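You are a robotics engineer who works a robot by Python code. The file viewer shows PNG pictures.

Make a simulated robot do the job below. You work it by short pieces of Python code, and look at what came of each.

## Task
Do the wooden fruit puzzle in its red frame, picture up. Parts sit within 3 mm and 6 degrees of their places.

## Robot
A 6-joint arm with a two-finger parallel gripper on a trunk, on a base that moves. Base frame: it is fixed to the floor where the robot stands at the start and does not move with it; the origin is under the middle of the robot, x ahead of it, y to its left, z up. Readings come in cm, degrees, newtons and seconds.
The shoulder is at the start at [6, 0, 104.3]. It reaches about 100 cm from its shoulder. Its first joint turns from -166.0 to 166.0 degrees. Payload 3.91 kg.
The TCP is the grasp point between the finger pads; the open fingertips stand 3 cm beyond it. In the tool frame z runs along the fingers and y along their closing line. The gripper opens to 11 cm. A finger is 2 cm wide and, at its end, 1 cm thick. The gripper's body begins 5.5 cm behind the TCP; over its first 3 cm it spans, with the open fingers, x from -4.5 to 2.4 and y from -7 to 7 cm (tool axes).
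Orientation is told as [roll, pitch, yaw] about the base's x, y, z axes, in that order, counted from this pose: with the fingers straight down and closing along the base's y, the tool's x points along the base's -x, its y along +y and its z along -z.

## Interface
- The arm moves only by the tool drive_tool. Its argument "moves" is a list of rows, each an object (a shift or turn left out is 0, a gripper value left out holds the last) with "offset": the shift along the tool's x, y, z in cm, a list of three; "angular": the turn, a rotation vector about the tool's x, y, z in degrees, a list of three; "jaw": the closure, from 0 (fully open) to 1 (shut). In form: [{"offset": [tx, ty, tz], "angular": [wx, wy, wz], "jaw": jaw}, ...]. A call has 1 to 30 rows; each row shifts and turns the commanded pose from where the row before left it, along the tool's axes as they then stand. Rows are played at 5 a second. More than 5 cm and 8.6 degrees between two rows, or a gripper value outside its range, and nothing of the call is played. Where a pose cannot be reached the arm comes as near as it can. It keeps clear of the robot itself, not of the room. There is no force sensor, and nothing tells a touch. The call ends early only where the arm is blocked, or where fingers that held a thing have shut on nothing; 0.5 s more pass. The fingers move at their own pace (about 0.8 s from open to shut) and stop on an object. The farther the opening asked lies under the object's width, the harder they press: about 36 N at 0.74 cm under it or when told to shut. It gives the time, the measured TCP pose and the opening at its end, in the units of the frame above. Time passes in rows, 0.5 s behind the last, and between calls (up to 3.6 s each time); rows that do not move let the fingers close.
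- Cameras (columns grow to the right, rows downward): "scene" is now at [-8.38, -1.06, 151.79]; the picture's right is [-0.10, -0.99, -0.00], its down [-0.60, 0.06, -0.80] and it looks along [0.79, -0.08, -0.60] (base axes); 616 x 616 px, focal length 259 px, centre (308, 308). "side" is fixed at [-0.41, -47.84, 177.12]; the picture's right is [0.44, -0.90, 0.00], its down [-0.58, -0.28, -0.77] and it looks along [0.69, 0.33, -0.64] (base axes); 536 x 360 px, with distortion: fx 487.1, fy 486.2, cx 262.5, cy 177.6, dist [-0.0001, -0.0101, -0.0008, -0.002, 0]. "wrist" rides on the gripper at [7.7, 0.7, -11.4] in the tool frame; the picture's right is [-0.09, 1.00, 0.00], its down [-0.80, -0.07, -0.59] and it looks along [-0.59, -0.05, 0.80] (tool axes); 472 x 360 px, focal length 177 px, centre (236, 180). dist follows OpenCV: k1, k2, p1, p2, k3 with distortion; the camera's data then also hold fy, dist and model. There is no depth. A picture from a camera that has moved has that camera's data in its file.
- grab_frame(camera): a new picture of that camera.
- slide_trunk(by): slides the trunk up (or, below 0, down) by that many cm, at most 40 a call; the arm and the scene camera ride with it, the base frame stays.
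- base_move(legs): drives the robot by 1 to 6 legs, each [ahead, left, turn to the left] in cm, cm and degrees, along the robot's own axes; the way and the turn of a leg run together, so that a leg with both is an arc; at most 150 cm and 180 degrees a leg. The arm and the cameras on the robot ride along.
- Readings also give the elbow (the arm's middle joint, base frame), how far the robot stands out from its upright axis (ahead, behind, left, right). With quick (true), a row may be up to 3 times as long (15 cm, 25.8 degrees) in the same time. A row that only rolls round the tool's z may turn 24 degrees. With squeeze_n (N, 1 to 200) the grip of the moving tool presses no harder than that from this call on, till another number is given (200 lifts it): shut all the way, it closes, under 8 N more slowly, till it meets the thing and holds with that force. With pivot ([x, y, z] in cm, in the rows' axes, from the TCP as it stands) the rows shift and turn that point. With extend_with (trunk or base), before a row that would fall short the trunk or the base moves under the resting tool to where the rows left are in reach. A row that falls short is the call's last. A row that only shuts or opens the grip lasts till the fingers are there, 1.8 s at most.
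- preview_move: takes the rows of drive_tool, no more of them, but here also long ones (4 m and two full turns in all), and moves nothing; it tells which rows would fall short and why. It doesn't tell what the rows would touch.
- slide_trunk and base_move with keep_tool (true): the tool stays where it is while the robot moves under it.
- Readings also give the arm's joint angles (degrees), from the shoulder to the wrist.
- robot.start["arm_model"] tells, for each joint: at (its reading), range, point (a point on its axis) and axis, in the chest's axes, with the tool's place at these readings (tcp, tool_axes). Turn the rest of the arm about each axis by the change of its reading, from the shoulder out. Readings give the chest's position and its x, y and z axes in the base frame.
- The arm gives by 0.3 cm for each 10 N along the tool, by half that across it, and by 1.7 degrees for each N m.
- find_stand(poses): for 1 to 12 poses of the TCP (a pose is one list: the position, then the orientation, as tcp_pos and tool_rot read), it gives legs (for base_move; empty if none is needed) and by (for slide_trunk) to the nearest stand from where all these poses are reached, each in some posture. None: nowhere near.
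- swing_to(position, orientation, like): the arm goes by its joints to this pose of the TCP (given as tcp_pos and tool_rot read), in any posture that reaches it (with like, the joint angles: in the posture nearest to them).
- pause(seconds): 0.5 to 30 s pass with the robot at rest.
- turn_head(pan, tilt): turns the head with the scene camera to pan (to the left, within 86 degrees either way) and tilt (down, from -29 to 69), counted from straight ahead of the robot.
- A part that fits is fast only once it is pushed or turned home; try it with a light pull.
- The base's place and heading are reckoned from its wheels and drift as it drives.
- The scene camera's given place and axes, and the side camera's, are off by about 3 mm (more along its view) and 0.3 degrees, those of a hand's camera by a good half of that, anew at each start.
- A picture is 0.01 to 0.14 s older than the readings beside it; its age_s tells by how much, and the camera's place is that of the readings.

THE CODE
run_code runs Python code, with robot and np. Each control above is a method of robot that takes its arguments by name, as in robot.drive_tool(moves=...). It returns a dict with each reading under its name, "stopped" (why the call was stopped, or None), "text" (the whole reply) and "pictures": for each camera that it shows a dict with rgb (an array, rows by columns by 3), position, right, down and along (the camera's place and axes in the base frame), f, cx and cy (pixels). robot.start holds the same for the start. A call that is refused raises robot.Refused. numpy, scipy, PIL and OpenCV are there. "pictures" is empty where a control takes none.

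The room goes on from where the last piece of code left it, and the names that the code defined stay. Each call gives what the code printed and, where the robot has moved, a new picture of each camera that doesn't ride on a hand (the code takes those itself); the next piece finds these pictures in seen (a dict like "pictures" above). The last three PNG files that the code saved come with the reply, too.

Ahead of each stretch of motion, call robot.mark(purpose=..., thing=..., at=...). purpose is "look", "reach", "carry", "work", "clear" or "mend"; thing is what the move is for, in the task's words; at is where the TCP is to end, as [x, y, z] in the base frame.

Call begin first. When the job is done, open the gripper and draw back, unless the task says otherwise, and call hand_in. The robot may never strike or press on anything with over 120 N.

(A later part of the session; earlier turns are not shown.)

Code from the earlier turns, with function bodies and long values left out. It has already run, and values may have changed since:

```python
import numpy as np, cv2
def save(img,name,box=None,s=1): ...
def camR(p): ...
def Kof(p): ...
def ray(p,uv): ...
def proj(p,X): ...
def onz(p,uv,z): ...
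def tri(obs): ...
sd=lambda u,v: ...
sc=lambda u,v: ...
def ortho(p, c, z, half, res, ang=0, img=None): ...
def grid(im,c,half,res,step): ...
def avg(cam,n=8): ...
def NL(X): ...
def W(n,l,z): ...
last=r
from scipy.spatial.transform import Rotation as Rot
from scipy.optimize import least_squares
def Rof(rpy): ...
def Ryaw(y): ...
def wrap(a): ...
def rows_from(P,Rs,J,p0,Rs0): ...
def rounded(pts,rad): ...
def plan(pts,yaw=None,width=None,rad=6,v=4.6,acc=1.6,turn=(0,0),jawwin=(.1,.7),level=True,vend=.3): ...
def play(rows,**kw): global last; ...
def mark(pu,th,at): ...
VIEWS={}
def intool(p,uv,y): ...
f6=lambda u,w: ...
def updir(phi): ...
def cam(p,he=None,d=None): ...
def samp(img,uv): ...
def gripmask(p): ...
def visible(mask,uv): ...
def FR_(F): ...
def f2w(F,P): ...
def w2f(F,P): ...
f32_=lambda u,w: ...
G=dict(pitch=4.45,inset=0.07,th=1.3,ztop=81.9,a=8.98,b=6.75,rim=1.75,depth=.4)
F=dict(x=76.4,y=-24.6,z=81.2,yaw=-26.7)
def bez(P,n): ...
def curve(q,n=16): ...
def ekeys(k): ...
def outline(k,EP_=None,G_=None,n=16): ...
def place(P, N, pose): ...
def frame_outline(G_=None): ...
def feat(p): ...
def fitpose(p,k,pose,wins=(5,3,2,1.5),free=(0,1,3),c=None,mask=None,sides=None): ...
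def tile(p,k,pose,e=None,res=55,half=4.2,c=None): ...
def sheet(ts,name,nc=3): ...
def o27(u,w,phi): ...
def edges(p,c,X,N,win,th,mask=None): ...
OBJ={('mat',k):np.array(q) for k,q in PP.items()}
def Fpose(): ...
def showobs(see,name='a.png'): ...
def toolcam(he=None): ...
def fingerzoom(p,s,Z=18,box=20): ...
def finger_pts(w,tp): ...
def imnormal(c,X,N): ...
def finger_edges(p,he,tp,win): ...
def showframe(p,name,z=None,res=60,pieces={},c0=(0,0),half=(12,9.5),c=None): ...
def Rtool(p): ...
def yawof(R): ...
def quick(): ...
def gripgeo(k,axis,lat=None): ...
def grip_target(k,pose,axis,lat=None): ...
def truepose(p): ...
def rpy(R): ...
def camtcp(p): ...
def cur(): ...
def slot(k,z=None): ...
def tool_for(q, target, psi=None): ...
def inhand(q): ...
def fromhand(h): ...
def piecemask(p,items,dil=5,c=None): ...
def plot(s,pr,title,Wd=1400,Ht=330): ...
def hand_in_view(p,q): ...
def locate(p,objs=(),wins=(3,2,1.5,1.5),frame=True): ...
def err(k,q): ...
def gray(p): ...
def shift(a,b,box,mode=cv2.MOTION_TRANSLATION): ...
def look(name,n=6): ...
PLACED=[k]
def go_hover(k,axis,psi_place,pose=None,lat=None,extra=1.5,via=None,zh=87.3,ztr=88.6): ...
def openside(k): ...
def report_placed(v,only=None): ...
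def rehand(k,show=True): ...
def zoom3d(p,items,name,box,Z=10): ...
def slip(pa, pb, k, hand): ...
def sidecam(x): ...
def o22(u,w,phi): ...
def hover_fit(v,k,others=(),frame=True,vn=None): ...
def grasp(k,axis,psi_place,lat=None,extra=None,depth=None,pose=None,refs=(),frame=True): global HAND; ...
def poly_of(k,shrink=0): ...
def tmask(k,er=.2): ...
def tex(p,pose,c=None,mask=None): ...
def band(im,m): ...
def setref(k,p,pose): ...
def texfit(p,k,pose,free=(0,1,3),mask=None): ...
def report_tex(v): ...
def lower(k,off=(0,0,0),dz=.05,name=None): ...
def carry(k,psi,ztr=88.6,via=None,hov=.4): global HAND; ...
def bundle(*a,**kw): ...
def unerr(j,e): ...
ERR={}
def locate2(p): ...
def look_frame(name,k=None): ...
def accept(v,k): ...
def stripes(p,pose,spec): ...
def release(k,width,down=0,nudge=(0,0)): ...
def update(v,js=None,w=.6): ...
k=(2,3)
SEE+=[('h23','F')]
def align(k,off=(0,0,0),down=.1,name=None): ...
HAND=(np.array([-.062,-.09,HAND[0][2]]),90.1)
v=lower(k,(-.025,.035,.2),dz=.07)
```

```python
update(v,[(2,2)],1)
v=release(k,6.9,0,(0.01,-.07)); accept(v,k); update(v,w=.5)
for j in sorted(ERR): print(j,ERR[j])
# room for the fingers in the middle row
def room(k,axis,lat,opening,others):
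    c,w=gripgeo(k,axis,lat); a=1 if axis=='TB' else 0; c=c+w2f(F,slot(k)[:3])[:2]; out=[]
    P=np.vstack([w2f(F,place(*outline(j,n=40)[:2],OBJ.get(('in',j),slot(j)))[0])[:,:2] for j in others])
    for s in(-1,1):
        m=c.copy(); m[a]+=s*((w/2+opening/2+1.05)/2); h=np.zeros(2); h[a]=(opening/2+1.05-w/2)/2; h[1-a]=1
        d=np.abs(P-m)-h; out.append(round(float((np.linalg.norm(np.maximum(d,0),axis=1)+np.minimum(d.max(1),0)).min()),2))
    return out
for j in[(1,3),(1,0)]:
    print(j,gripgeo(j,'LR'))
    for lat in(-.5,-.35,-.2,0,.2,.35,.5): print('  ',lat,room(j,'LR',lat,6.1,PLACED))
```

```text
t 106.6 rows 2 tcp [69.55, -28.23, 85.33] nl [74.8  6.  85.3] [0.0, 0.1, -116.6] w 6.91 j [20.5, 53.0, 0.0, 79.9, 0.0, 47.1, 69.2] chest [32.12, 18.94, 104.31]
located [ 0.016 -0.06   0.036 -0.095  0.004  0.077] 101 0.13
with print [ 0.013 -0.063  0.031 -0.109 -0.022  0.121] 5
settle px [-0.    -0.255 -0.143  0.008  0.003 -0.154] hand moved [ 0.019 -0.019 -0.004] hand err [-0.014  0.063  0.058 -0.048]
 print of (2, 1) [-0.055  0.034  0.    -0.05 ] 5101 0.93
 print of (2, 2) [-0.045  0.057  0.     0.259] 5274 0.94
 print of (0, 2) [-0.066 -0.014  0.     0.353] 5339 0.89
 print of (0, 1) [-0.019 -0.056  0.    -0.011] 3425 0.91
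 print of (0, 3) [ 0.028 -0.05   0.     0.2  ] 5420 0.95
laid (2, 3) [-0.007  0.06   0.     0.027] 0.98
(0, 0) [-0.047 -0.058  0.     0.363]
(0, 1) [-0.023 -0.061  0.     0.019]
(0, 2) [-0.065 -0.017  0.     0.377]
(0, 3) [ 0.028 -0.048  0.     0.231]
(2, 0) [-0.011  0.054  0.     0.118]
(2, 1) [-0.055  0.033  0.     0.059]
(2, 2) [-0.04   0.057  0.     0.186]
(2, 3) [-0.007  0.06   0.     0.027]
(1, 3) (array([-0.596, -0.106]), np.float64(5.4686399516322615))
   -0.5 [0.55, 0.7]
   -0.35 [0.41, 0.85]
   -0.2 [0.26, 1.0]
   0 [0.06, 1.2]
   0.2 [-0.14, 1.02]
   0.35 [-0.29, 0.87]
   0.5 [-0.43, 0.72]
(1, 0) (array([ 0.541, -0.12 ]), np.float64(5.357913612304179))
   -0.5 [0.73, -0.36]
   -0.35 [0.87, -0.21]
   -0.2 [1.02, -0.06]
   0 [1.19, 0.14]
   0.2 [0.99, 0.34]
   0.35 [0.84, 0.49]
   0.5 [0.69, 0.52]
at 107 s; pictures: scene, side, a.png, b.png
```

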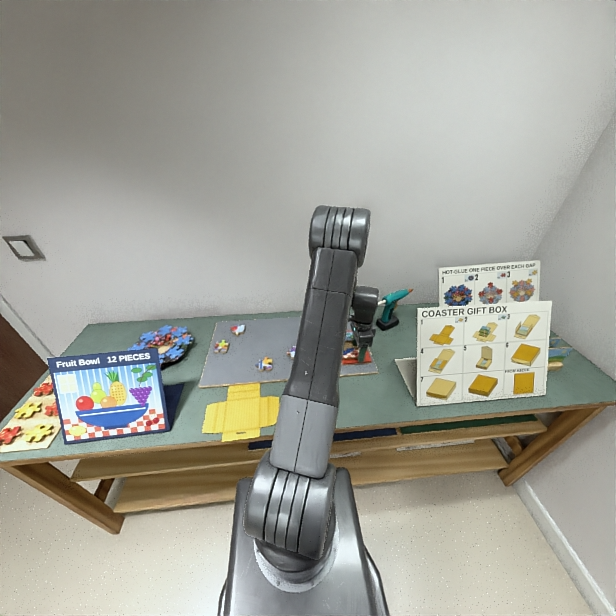

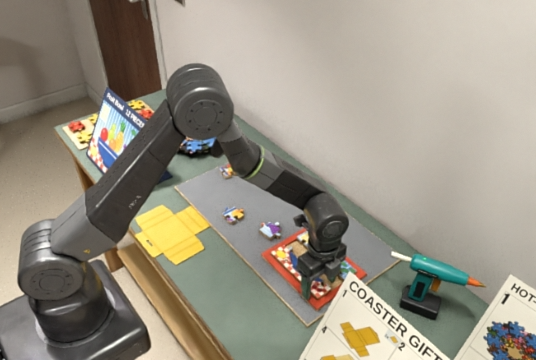

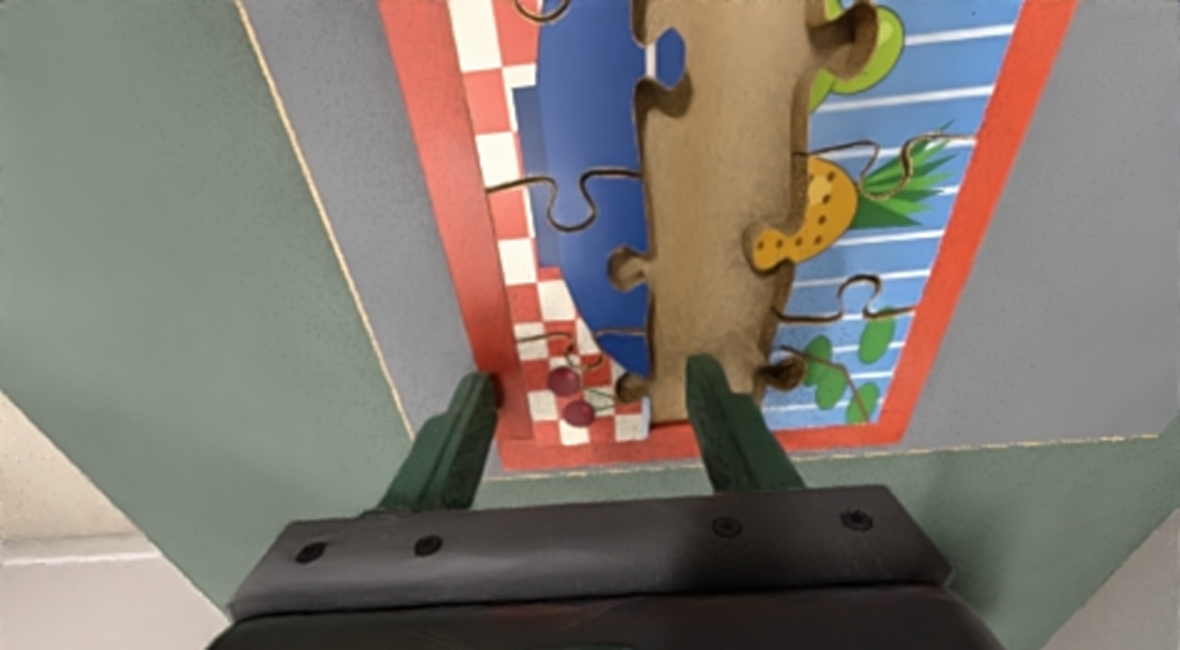

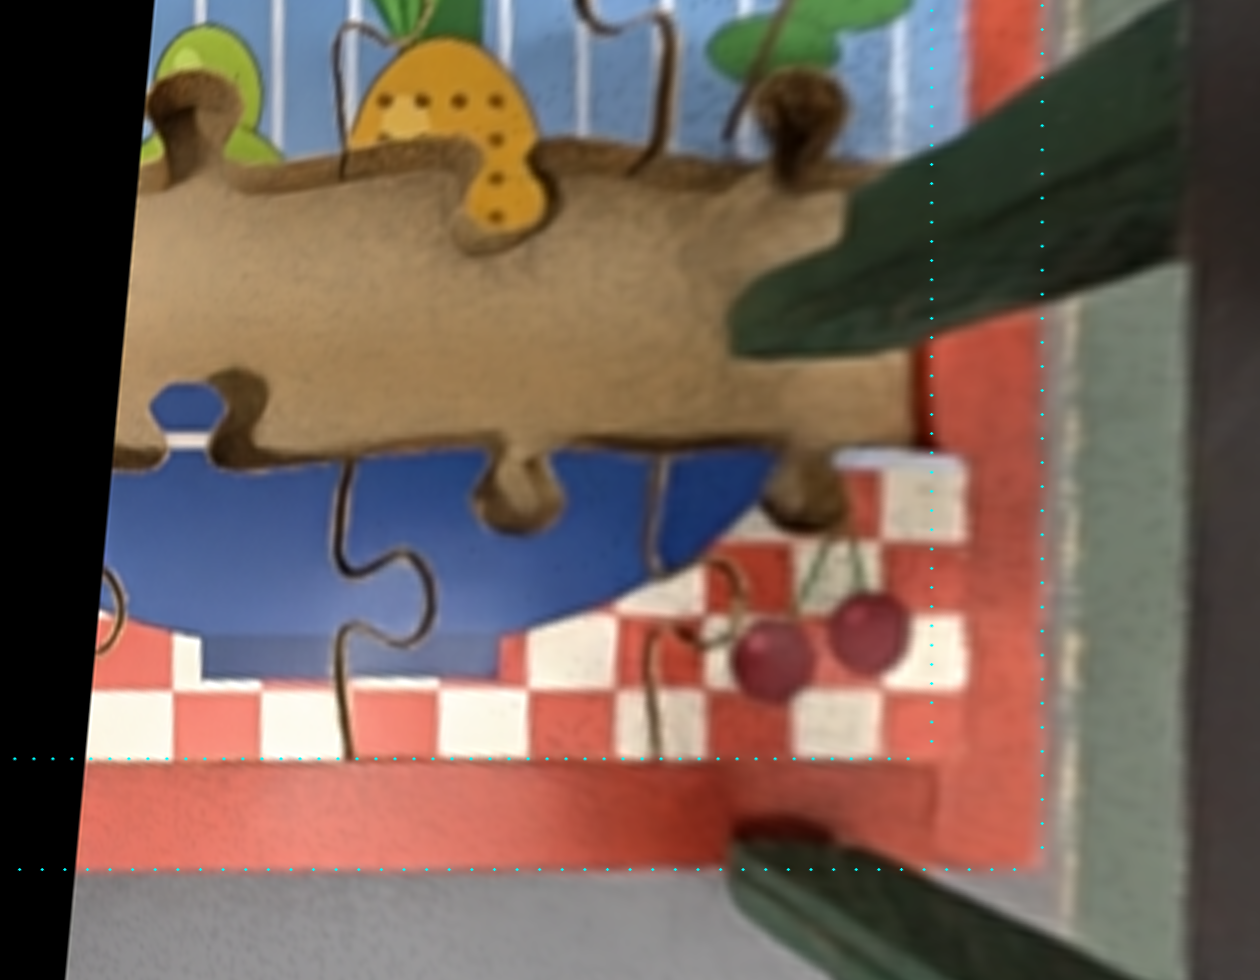

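```python
k=(1,3); LAT=-.3
v=go_hover(k,'LR',0,lat=LAT,extra=1.44,ztr=88)
hover_fit(v,k,[(1,2)],frame=True)
```

```text
t 109.4 rows 9 tcp [82.75, -9.46, 87.07] nl [78.2 28.7 87.1] [0.1, 0.0, -108.6] w 6.91 j [-4.3, 48.8, 0.0, 85.3, -0.1, 45.7, 86.3] chest [32.19, 19.01, 104.22]
located [ 0.017  0.035 -0.031  0.004 -0.021 -0.021] 26 0.15
(1, 3) [-0.007  0.027  0.     0.238] (166, 0.35)
(1, 2) [-0.021  0.082  0.    -0.349] (77, 0.44)
HE [ 0.167  0.099 -0.119  0.15  -0.084 -0.01   0.024  0.   ] TP [0.071 0.969]
G ['pitch', 'inset', 'th', 'ztop', 'a', 'b', 'rim', 'eb', 'zin'] [ 4.403  0.064  1.146 82.256  8.826  6.658  1.672  0.545 82.842] +- [0.007 0.002 0.011 0.041 0.014 0.009 0.004 0.046 1.   ]
F [ 76.328 -24.176  82.033 -26.37 ] [0.022 0.024 0.04  0.064] {0: array([ 0.027, -0.085, -0.236])}
worst []
d [ 0.016 -0.015 -0.074 -0.02  -0.011 -0.083]
at 109 s; pictures: scene, side, a.png, b.png
```

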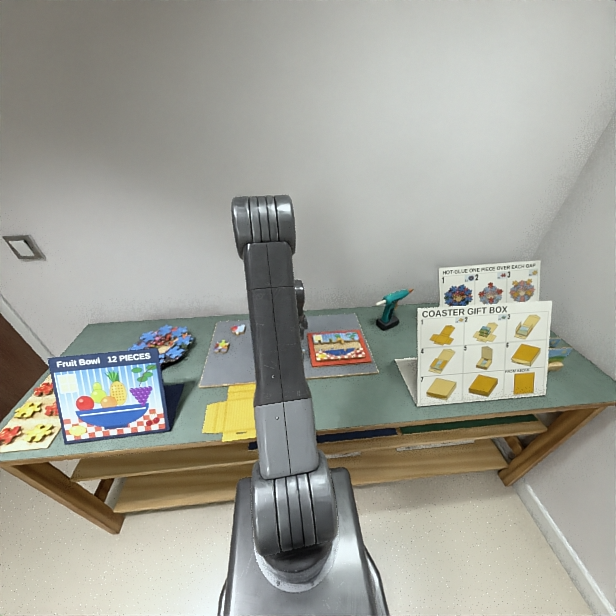

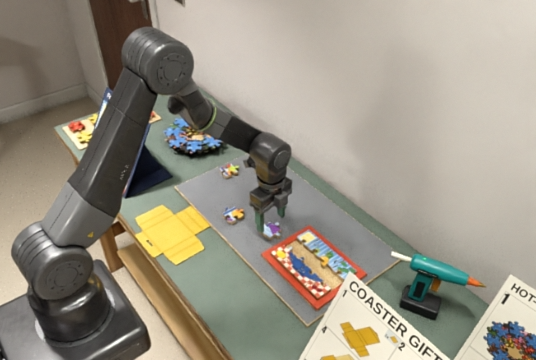

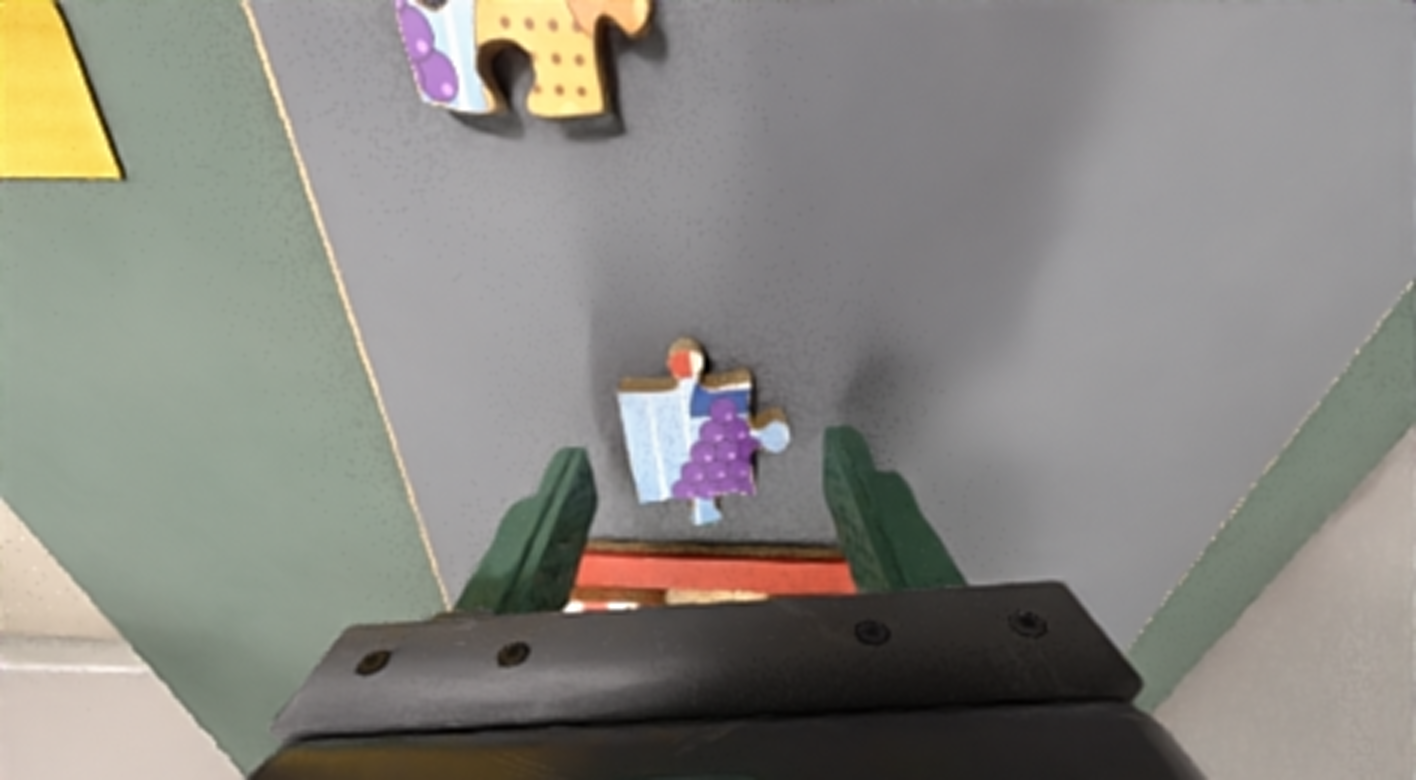

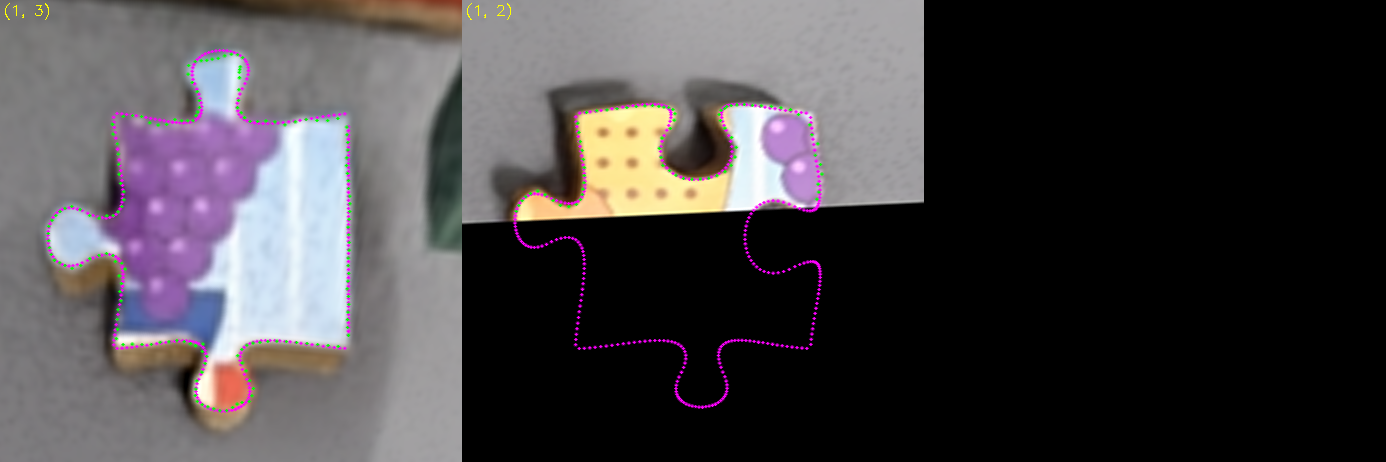

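```python
def PF(q): return dict(zip(('x','y','z','yaw'),q))
def calib_tex(k,base,views):
    p=VIEWS[base]; qb=fitpose(p,k,OBJ[('mat',k)],wins=(2,1.5,1.2))[0]; setref(k,p,qb); A=[];D=[];Wt=[]
    for vn in [base]+views:
        pp=VIEWS[vn]; qe,st,e=fitpose(pp,k,OBJ[('mat',k)],wins=(3,2,1.5,1.2)); qt,n_,cc=texfit(pp,k,qe,mask=gripmask(pp))
        if qt is None: continue
        c=w2f(PF(qt),cam(pp,d=pp.get('d'))['position']); d=w2f(PF(qt),qe[:3]); print(' ',vn,'view',c[:2]/c[2],'edge-print',d[:2],round(qe[3]-qt[3],2),st,cc)
        A.append(c[:2]/c[2]);D.append(np.r_[d[:2],qe[3]-qt[3]]);Wt.append(st[0]/160)
    A,D,Wt=map(np.array,(A,D,Wt))
    s=least_squares(lambda x:np.r_[((x[:2]+x[2]*A-D[:,:2])*Wt[:,None]).ravel()/.015,(x[2]-.02)/.03],[0,0,0]).x; dy=np.average(D[:,2],weights=Wt**2); print(' offset',s,dy)
    qb[:3]=f2w(PF(qb),[s[0],s[1],0]); qb[3]+=dy; setref(k,p,qb)
calib_tex(k,'h13',['over','h22','g22','h02','g02','p00','s00'])
v=grasp(k,'LR',0,lat=LAT,refs=[(1,2)],depth=.55,frame=True)
def hand_tex(v,k):
    for fr in((0,1,3),(0,1,2,3)):
        q,n_,cc=texfit(v,k,fromhand(HAND),free=fr,mask=gripmask(v)); h=inhand(q); print(' by print',h[0],round(wrap(h[1]),2),cc)
hand_tex(v,k)
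if abs(last['gripper_width']-gripgeo(k,'LR')[1])<.15: v=carry(k,0); hand_tex(v,k)
```

```text
h13 view [-0.083 -0.499] edge-print [-0. -0.] -0.0 (163, 0.32) 1.0
  over view [0.081 0.204] edge-print [0.013 0.011] 0.01 (165, 0.25) 0.96
  h22 view [ 0.399 -0.485] edge-print [-0.008  0.003] -0.05 (156, 0.34) 0.96
  g22 view [ 0.502 -0.576] edge-print [ 0.007 -0.001] -0.04 (162, 0.39) 0.96
  h02 view [ 0.046 -0.737] edge-print [ 0.001 -0.011] -0.05 (164, 0.33) 0.95
  g02 view [ 0.066 -0.845] edge-print [-0.003 -0.019] 0.24 (165, 0.35) 0.95
  p00 view [-0.385  0.131] edge-print [-0.022 -0.008] 0.14 (115, 0.35) 0.93
  s00 view [-0.424  0.15 ] edge-print [-0.025  0.011] 0.22 (113, 0.39) 0.92
 offset [-0.004  0.006  0.02 ] 0.04308566919064495
correction [ 0.029 -0.032 -2.472] 0.22412076288662774 width 5.466169111760584 geo [-0.596 -0.3  ]
t 112.1 rows 5 tcp [82.83, -9.44, 84.6] nl [78.2 28.8 84.6] [-0.2, 0.0, -108.2] w 5.43 j [-4.3, 51.6, 0.0, 85.1, -0.1, 43.4, 85.8] chest [32.19, 19.0, 104.22]
located [ 0.109 -0.03  -0.064 -0.028 -0.016 -0.027] 61 0.29
aim miss [ 0.034 -0.009 -0.006]
in hand (array([-0.354, -0.602,  2.446]), np.float64(-0.13368230453022534)) (130, 0.32) moved [ 0.004 -0.061  0.     0.123]
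 by print [-0.358 -0.596  2.446] -0.15 0.94
 by print [-0.311 -0.589  2.359] -0.16 0.94
t 115.9 rows 14 tcp [73.1, -29.31, 86.87] nl [78.5  6.7 86.9] [0.0, 0.1, -26.5] w 5.42 j [18.7, 54.3, 0.0, 73.1, 0.0, 52.6, -19.0] chest [32.23, 18.86, 104.26]
located [ 0.085  0.042 -0.04  -0.014 -0.061 -0.029] 136 0.15
with print [ 0.091  0.049 -0.012 -0.105 -0.054 -0.035] 6
hand (array([-0.354, -0.602,  2.446]), np.float64(-0.13368230453022534)) now (array([-0.368, -0.604,  2.446]), np.float64(-0.2626967788736998)) (127, 0.39) slip [-0.007  0.079 -0.007 -0.121 -0.137 -0.11 ] 
err [ 0.074 -0.104  1.673 -0.428] tilt [ -0.108   0.085 -26.535]
 print of (2, 0) [-0.06   0.029  0.    -0.161] 6268 0.96
 print of (2, 1) [-0.035  0.032  0.    -0.175] 5855 0.94
 print of (2, 2) [-0.044  0.047  0.    -0.026] 5274 0.95
 print of (0, 1) [ 0.017 -0.124  0.    -0.184] 2256 0.89
 print of (0, 0) [-0.027 -0.11   0.     0.361] 4886 0.91
 print of (0, 3) [ 0.057 -0.104  0.     0.649] 1580 0.87
 print of (2, 3) [ 0.005  0.034  0.    -0.264] 4570 0.95
 by print [-0.368 -0.596  2.446] -0.17 0.9
 by print [-0.309 -0.588  2.342] -0.17 0.9
at 116 s; pictures: scene, side, a.png, b.png
```

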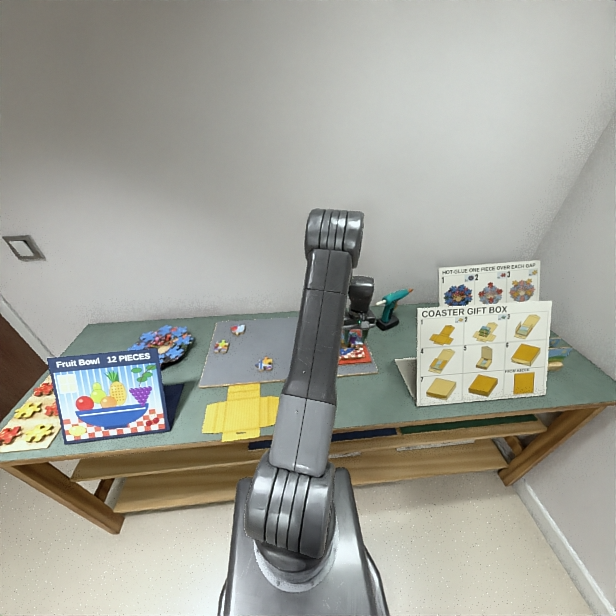

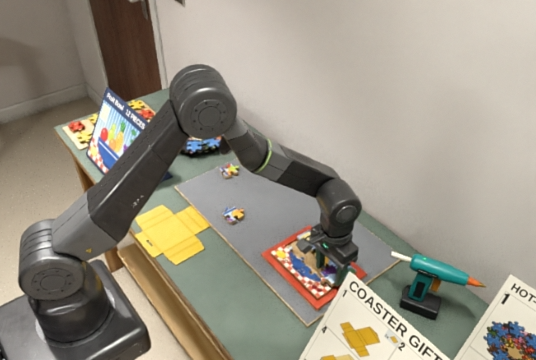

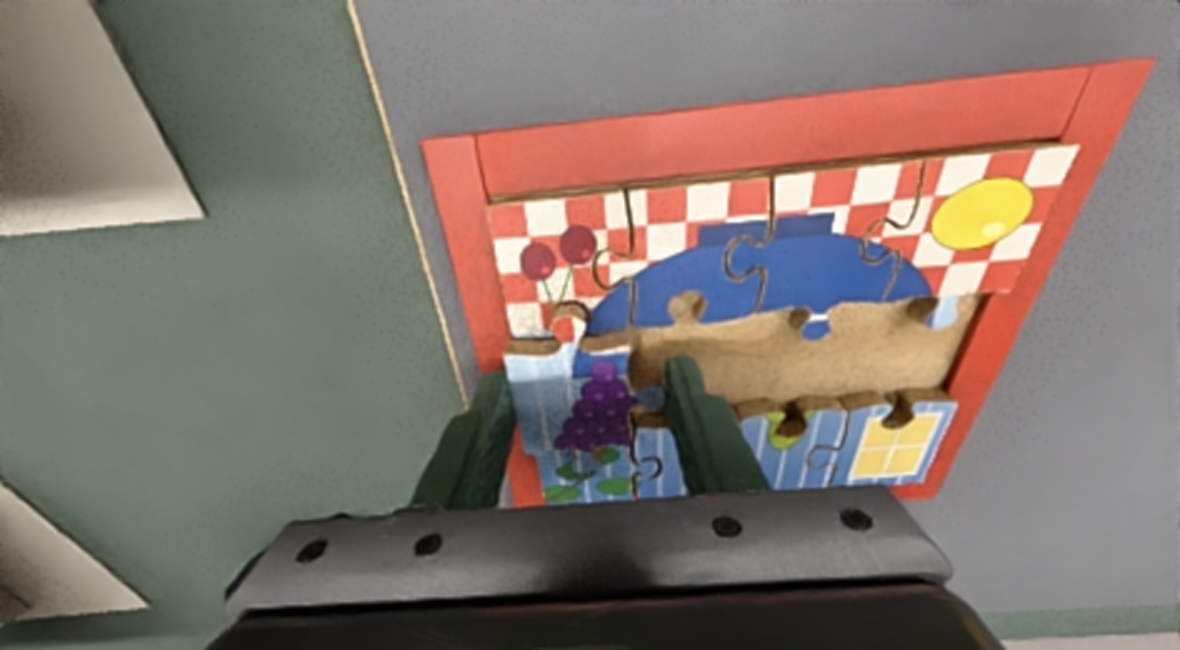

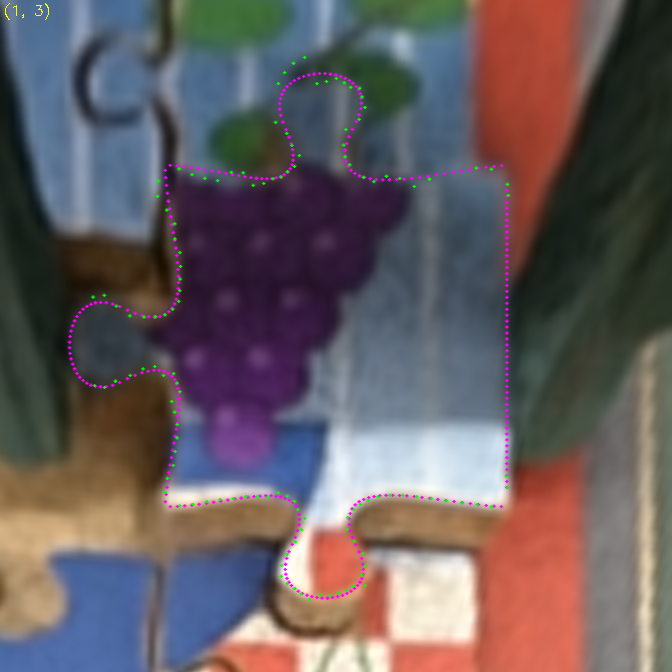

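```python
HAND=(np.array([-.33,-.593,2.385]),-.1)
print(err(k,fromhand(HAND)))
v=align(k,(.015,-.035,-.2),.35)
showframe(v,'a.png',z=G['zin'],res=100,c0=(5.5,0),half=(5,6.5))
```

```text
[ 0.062 -0.141  1.734 -0.265]
move [-0.047  0.106 -1.734] 0.06504018176801196
t 116.5 rows 3 tcp [73.27, -29.32, 86.48] nl [78.6  6.7 86.5] [0.0, 0.1, -26.5] w 5.42 j [18.6, 54.7, 0.0, 73.1, 0.0, 52.2, -18.8] chest [32.24, 18.86, 104.26]
located [-0.125  0.081 -0.044  0.011  0.015  0.007] 136 0.12
with print [-0.114  0.096 -0.012 -0.111  0.055  0.002] 6
err [-0.071 -0.018  1.32  -0.255]
 print of (2, 0) [-0.06   0.025  0.    -0.098] 6268 0.96
 print of (2, 1) [-0.029  0.029  0.    -0.263] 5855 0.94
 print of (2, 2) [-0.038  0.045  0.    -0.099] 5274 0.95
 print of (0, 1) [ 0.015 -0.103  0.    -0.168] 2015 0.88
 print of (0, 0) [-0.029 -0.11   0.     0.384] 4585 0.9
 print of (0, 3) [ 0.04  -0.133  0.    -0.476] 1563 0.8
 print of (2, 3) [ 0.001  0.031  0.    -0.217] 4563 0.95
at 117 s; pictures: scene, side, a.png
```

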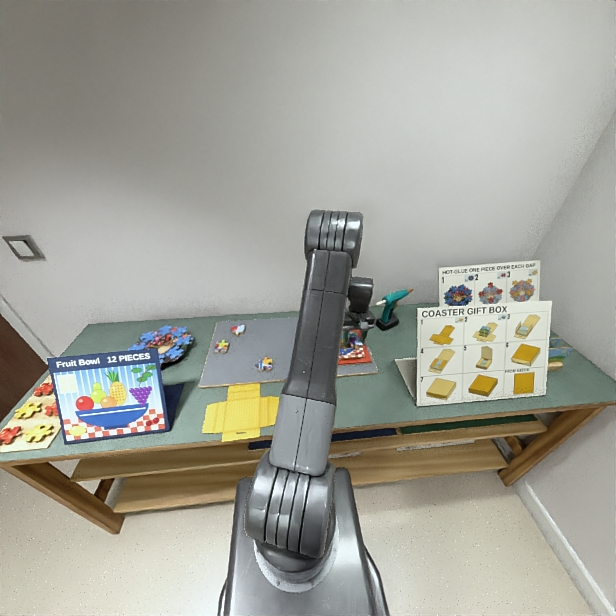

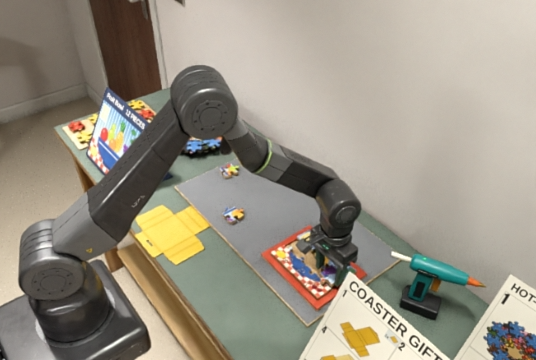

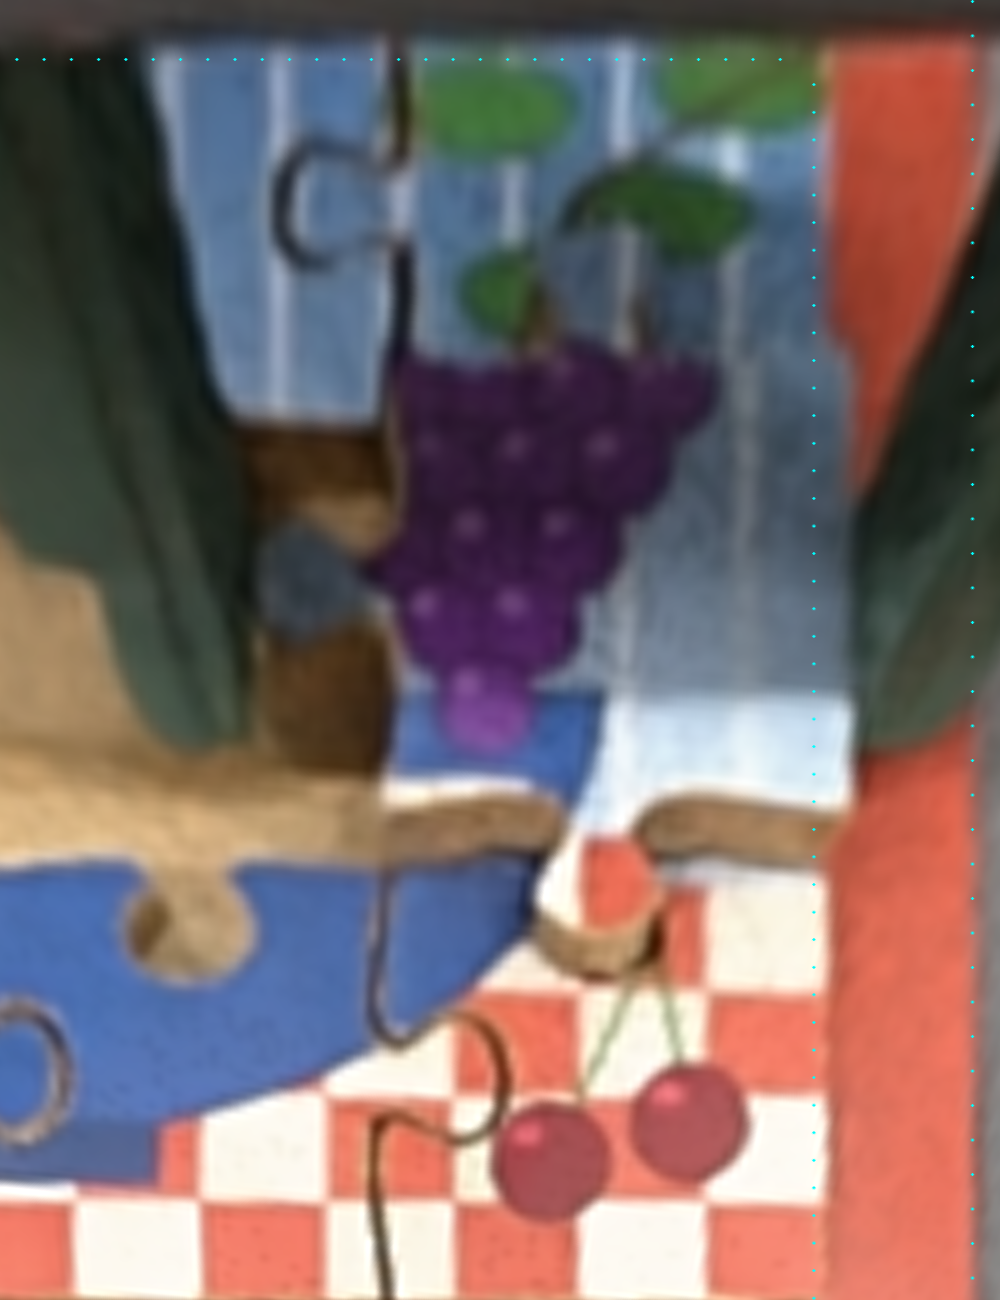

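```python
def step(k,shift,dn,name,dyaw=0):
    p0,R,y0=cur(); o=FR_(F)@np.array([shift[0],shift[1],0]); Rn=Rot.from_euler('z',dyaw,degrees=True).as_matrix()@R
    play(rows_from([p0+o-[0,0,d] for d in dn],[Rn]*len(dn),[None]*len(dn),p0,R))
    v=look_frame(name,k); print('moved',FR_(F).T@(cur()[0]-p0),'slip px',slip(VIEWS['p%d%d'%k],v,k,HAND),'err',err(k,fromhand(HAND))); v['tex']=report_tex(v)
    showframe(v,'a.png',z=G['zin'],res=85,c0=(w2f(F,slot(k)[:3])[0]*.8,0),half=(6.5,6.8)); return v
v=step(k,(.045,-.012),[.05,.12,.2,.28,.39,.52],'e13')
```

```text
t 118.1 rows 6 tcp [73.3, -29.41, 85.92] nl [78.7  6.7 85.9] [0.0, 0.2, -26.5] w 5.42 j [18.6, 55.3, 0.0, 73.1, 0.0, 51.7, -18.9] chest [32.24, 18.86, 104.26]
located [-0.072  0.023 -0.008 -0.009 -0.041 -0.104] 132 0.13
with print [-0.066  0.026  0.013 -0.066 -0.011 -0.111] 5
moved [ 0.044 -0.037 -0.539] slip px [ 0.019 -0.005  0.007 -0.     0.034  0.024] err [-0.027 -0.058  0.78  -0.261]
 print of (2, 0) [-0.059  0.028  0.    -0.136] 6268 0.96
 print of (2, 1) [-0.03   0.027  0.    -0.185] 5855 0.94
 print of (2, 2) [-0.036  0.043  0.    -0.121] 5274 0.95
 print of (0, 1) [ 0.027 -0.106  0.    -0.393] 1770 0.9
 print of (0, 0) [-0.02  -0.117  0.     0.252] 3996 0.91
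 print of (0, 3) [ 0.061 -0.134  0.     0.304] 1511 0.82
 print of (2, 3) [-0.034 -0.054  0.     0.111] 4263 0.95
at 118 s; pictures: scene, side, a.png
```

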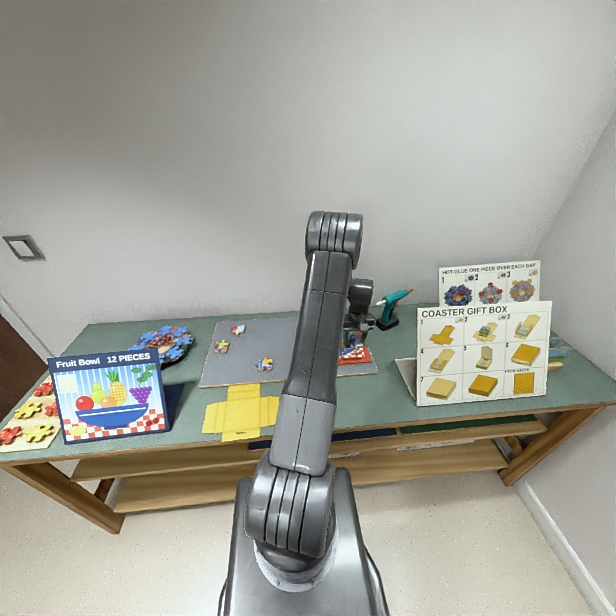

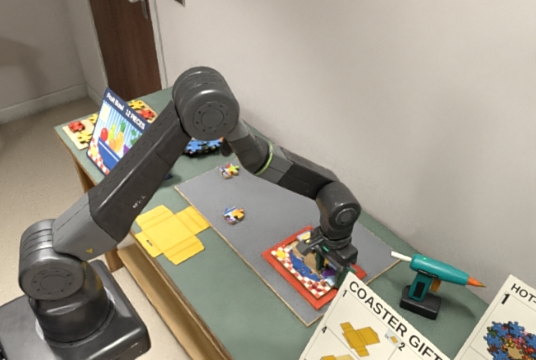

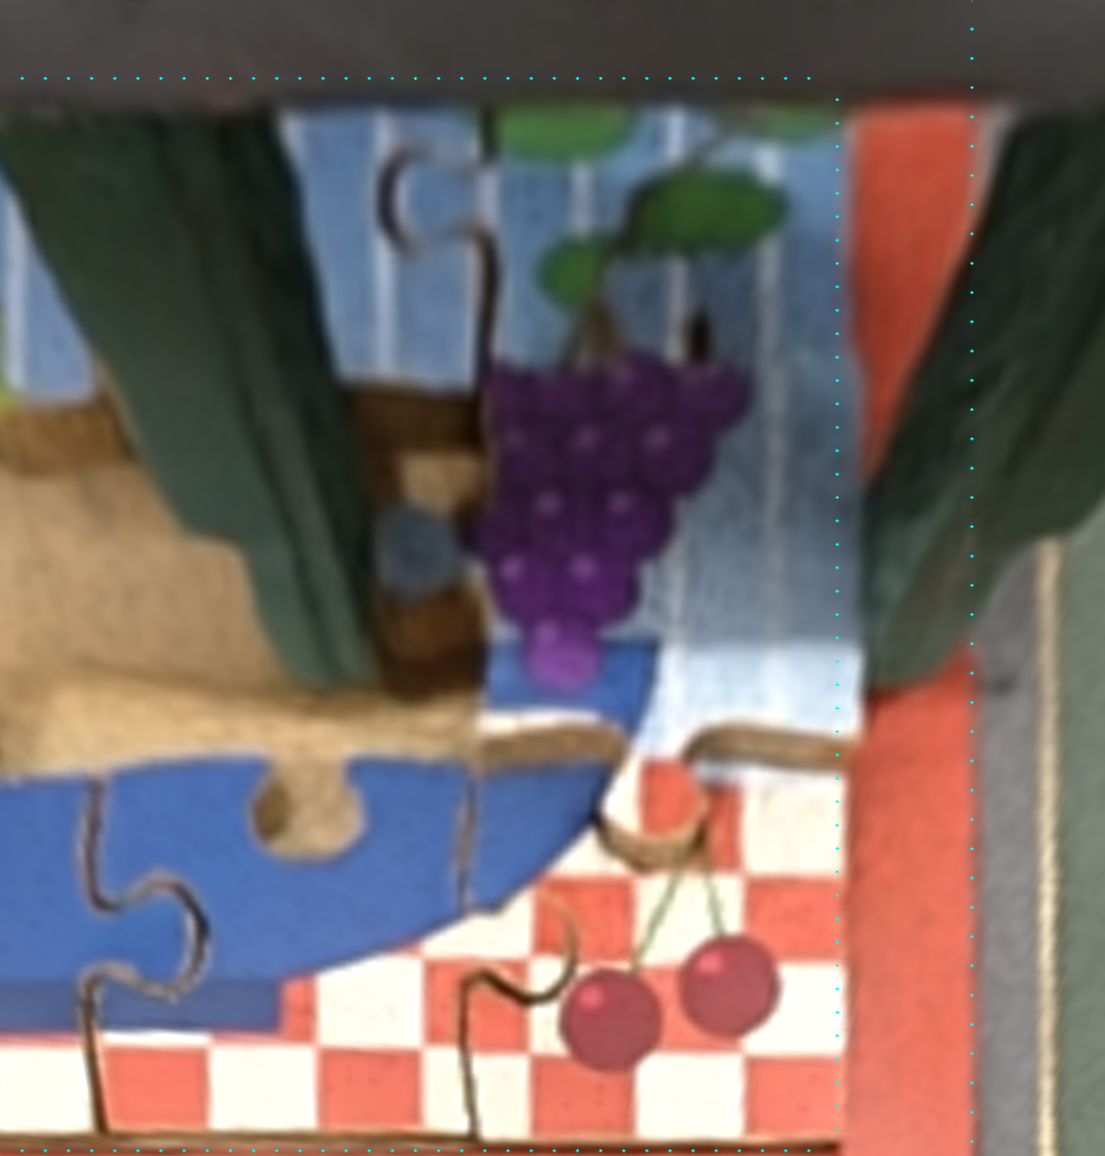

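```python
ERR[(2,3)]=ERR[(2,3)]+[-.035,-.085,0,.33]; OBJ[('in',(2,3))]=unerr((2,3),ERR[(2,3)])
v=step(k,(.02,.05),[.15,.36,.56,.67],'s13')
```

```text
t 119.3 rows 4 tcp [73.37, -29.38, 85.32] nl [78.7  6.7 85.3] [0.0, 0.2, -26.5] w 5.42 j [18.6, 55.9, 0.0, 73.1, 0.0, 51.0, -18.9] chest [32.24, 18.86, 104.26]
located [ 0.031  0.026  0.041  0.027 -0.01  -0.087] 126 0.16
with print [ 0.038  0.03   0.061 -0.036  0.022 -0.095] 5
moved [ 0.001  0.036 -0.685] slip px [0.021 0.002 0.005 0.    0.061 0.01 ] err [-0.029 -0.021  0.094 -0.241]
 print of (2, 0) [-0.058  0.029  0.    -0.068] 6268 0.97
 print of (2, 1) [-0.031  0.031  0.    -0.134] 5855 0.94
 print of (2, 2) [-0.038  0.041  0.    -0.115] 5274 0.95
 print of (0, 1) [ 0.009 -0.122  0.     0.204] 1557 0.9
 print of (0, 0) [-0.034 -0.113  0.     0.362] 3317 0.94
 print of (0, 3) [ 0.047 -0.153  0.    -1.29 ] 1324 0.88
 print of (2, 3) [-0.038 -0.066  0.    -0.157] 4124 0.95
at 119 s; pictures: scene, side, a.png
```

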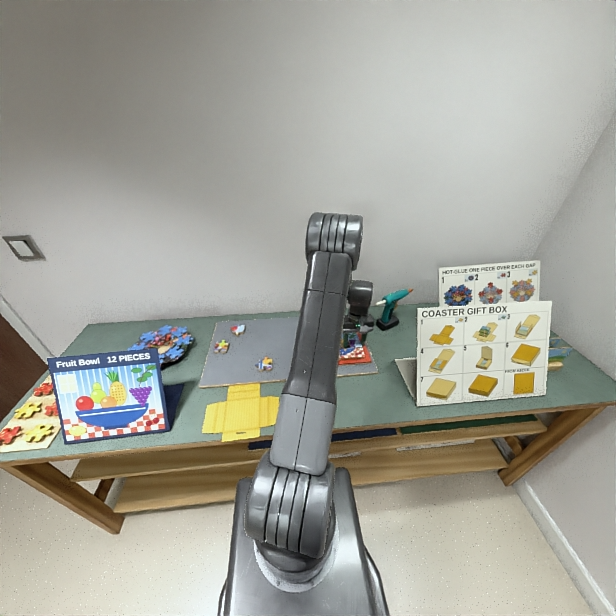

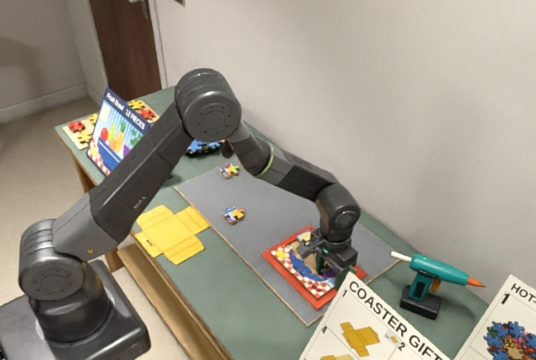

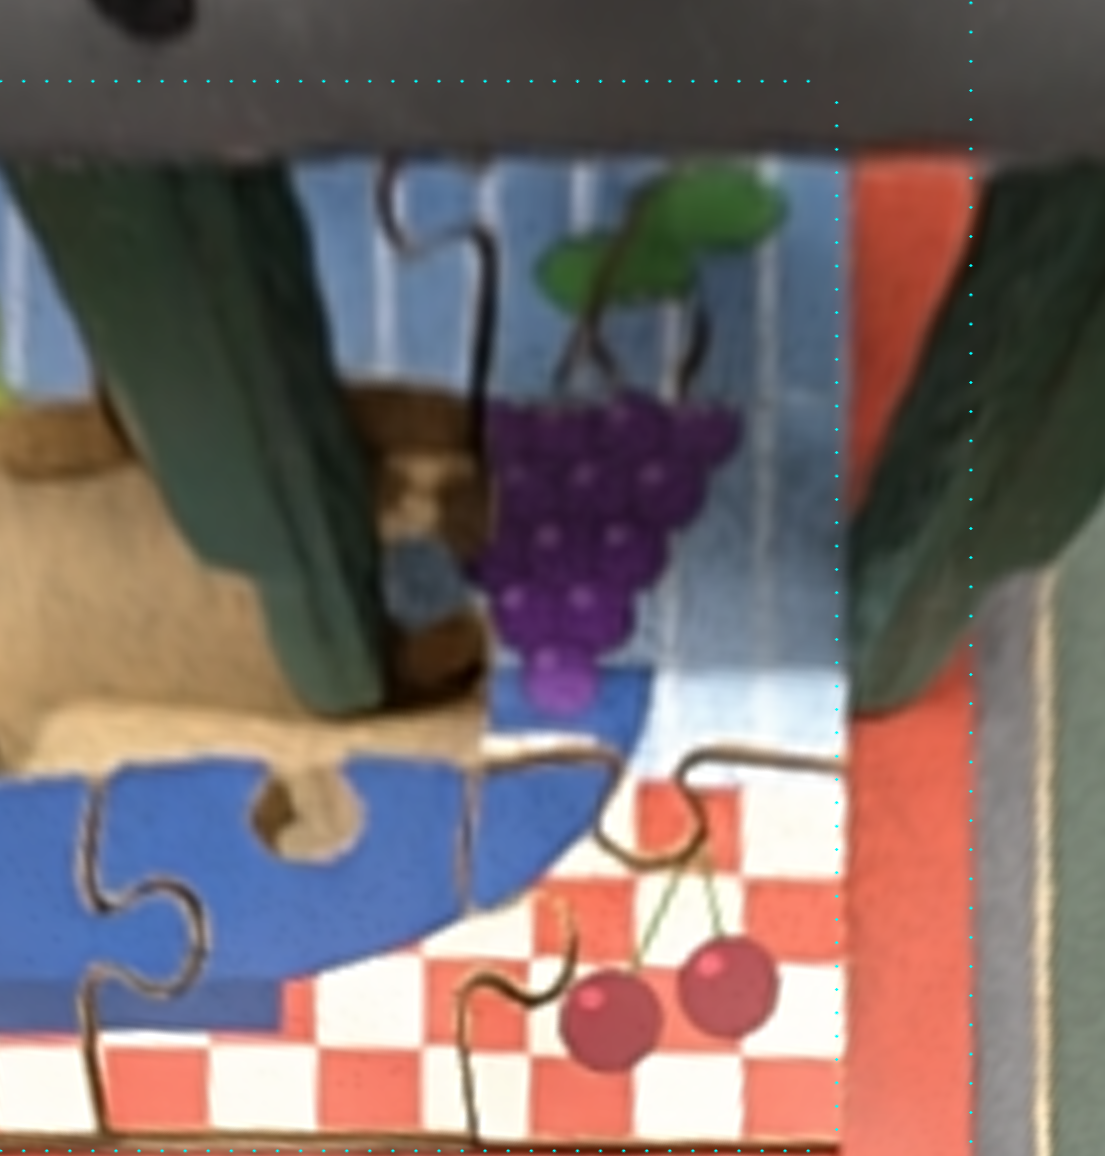

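```python
def accept(v,k,keep=False):
    if not keep:
        s=VIEWS['p%d%d'%k]; t_,R=truepose(s); q=np.r_[t_+R@HAND[0],yawof(R)+HAND[1]]; setref(k,s,q)
    q0=fromhand(HAND); q0[2]=G['zin']; q,n_,cc=texfit(v,k,q0); print('laid',k,err(k,q),cc,'free z',err(k,texfit(v,k,q,free=(0,1,2,3))[0]))
    OBJ[('in',k)]=q; ERR[k]=err(k,q)
v=release(k,6.75,0); accept(v,k,True)
```

```text
t 119.9 rows 1 tcp [73.33, -29.43, 85.32] nl [78.7  6.7 85.3] [0.1, 0.2, -26.5] w 6.7 j [18.7, 56.0, 0.0, 73.0, 0.0, 51.1, -19.0] chest [32.24, 18.86, 104.26]
located [ 0.025  0.08  -0.115  0.008  0.036 -0.081] 128 0.12
with print [ 0.034  0.089 -0.081 -0.113  0.081 -0.085] 6
settle px [-0.05  -1.308 -0.313  0.004  0.174 -0.025] hand moved [ 0.05  -0.017  0.031] hand err [ 0.022 -0.038  0.125 -0.258]
 print of (2, 0) [-0.06   0.028  0.    -0.07 ] 6268 0.97
 print of (2, 1) [-0.035  0.032  0.    -0.116] 5855 0.94
 print of (2, 2) [-0.041  0.041  0.    -0.075] 5274 0.95
 print of (0, 2) [-0.066 -0.045  0.     0.829] 1234 0.94
 print of (0, 1) [ 0.004 -0.093  0.     0.046] 949 0.93
 print of (0, 0) [-0.039 -0.109  0.     0.245] 3352 0.94
 print of (0, 3) [ 0.048 -0.125  0.    -0.275] 2172 0.91
 print of (2, 3) [-0.043 -0.065  0.    -0.078] 5137 0.95
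 print of (1, 3) [ 0.024 -0.098  0.    -0.557] 6388 0.91
laid (1, 3) [ 0.024 -0.098  0.    -0.557] 0.91 free z [ 0.024 -0.098  0.    -0.557]
at 120 s; pictures: scene, side, a.png, b.png
```

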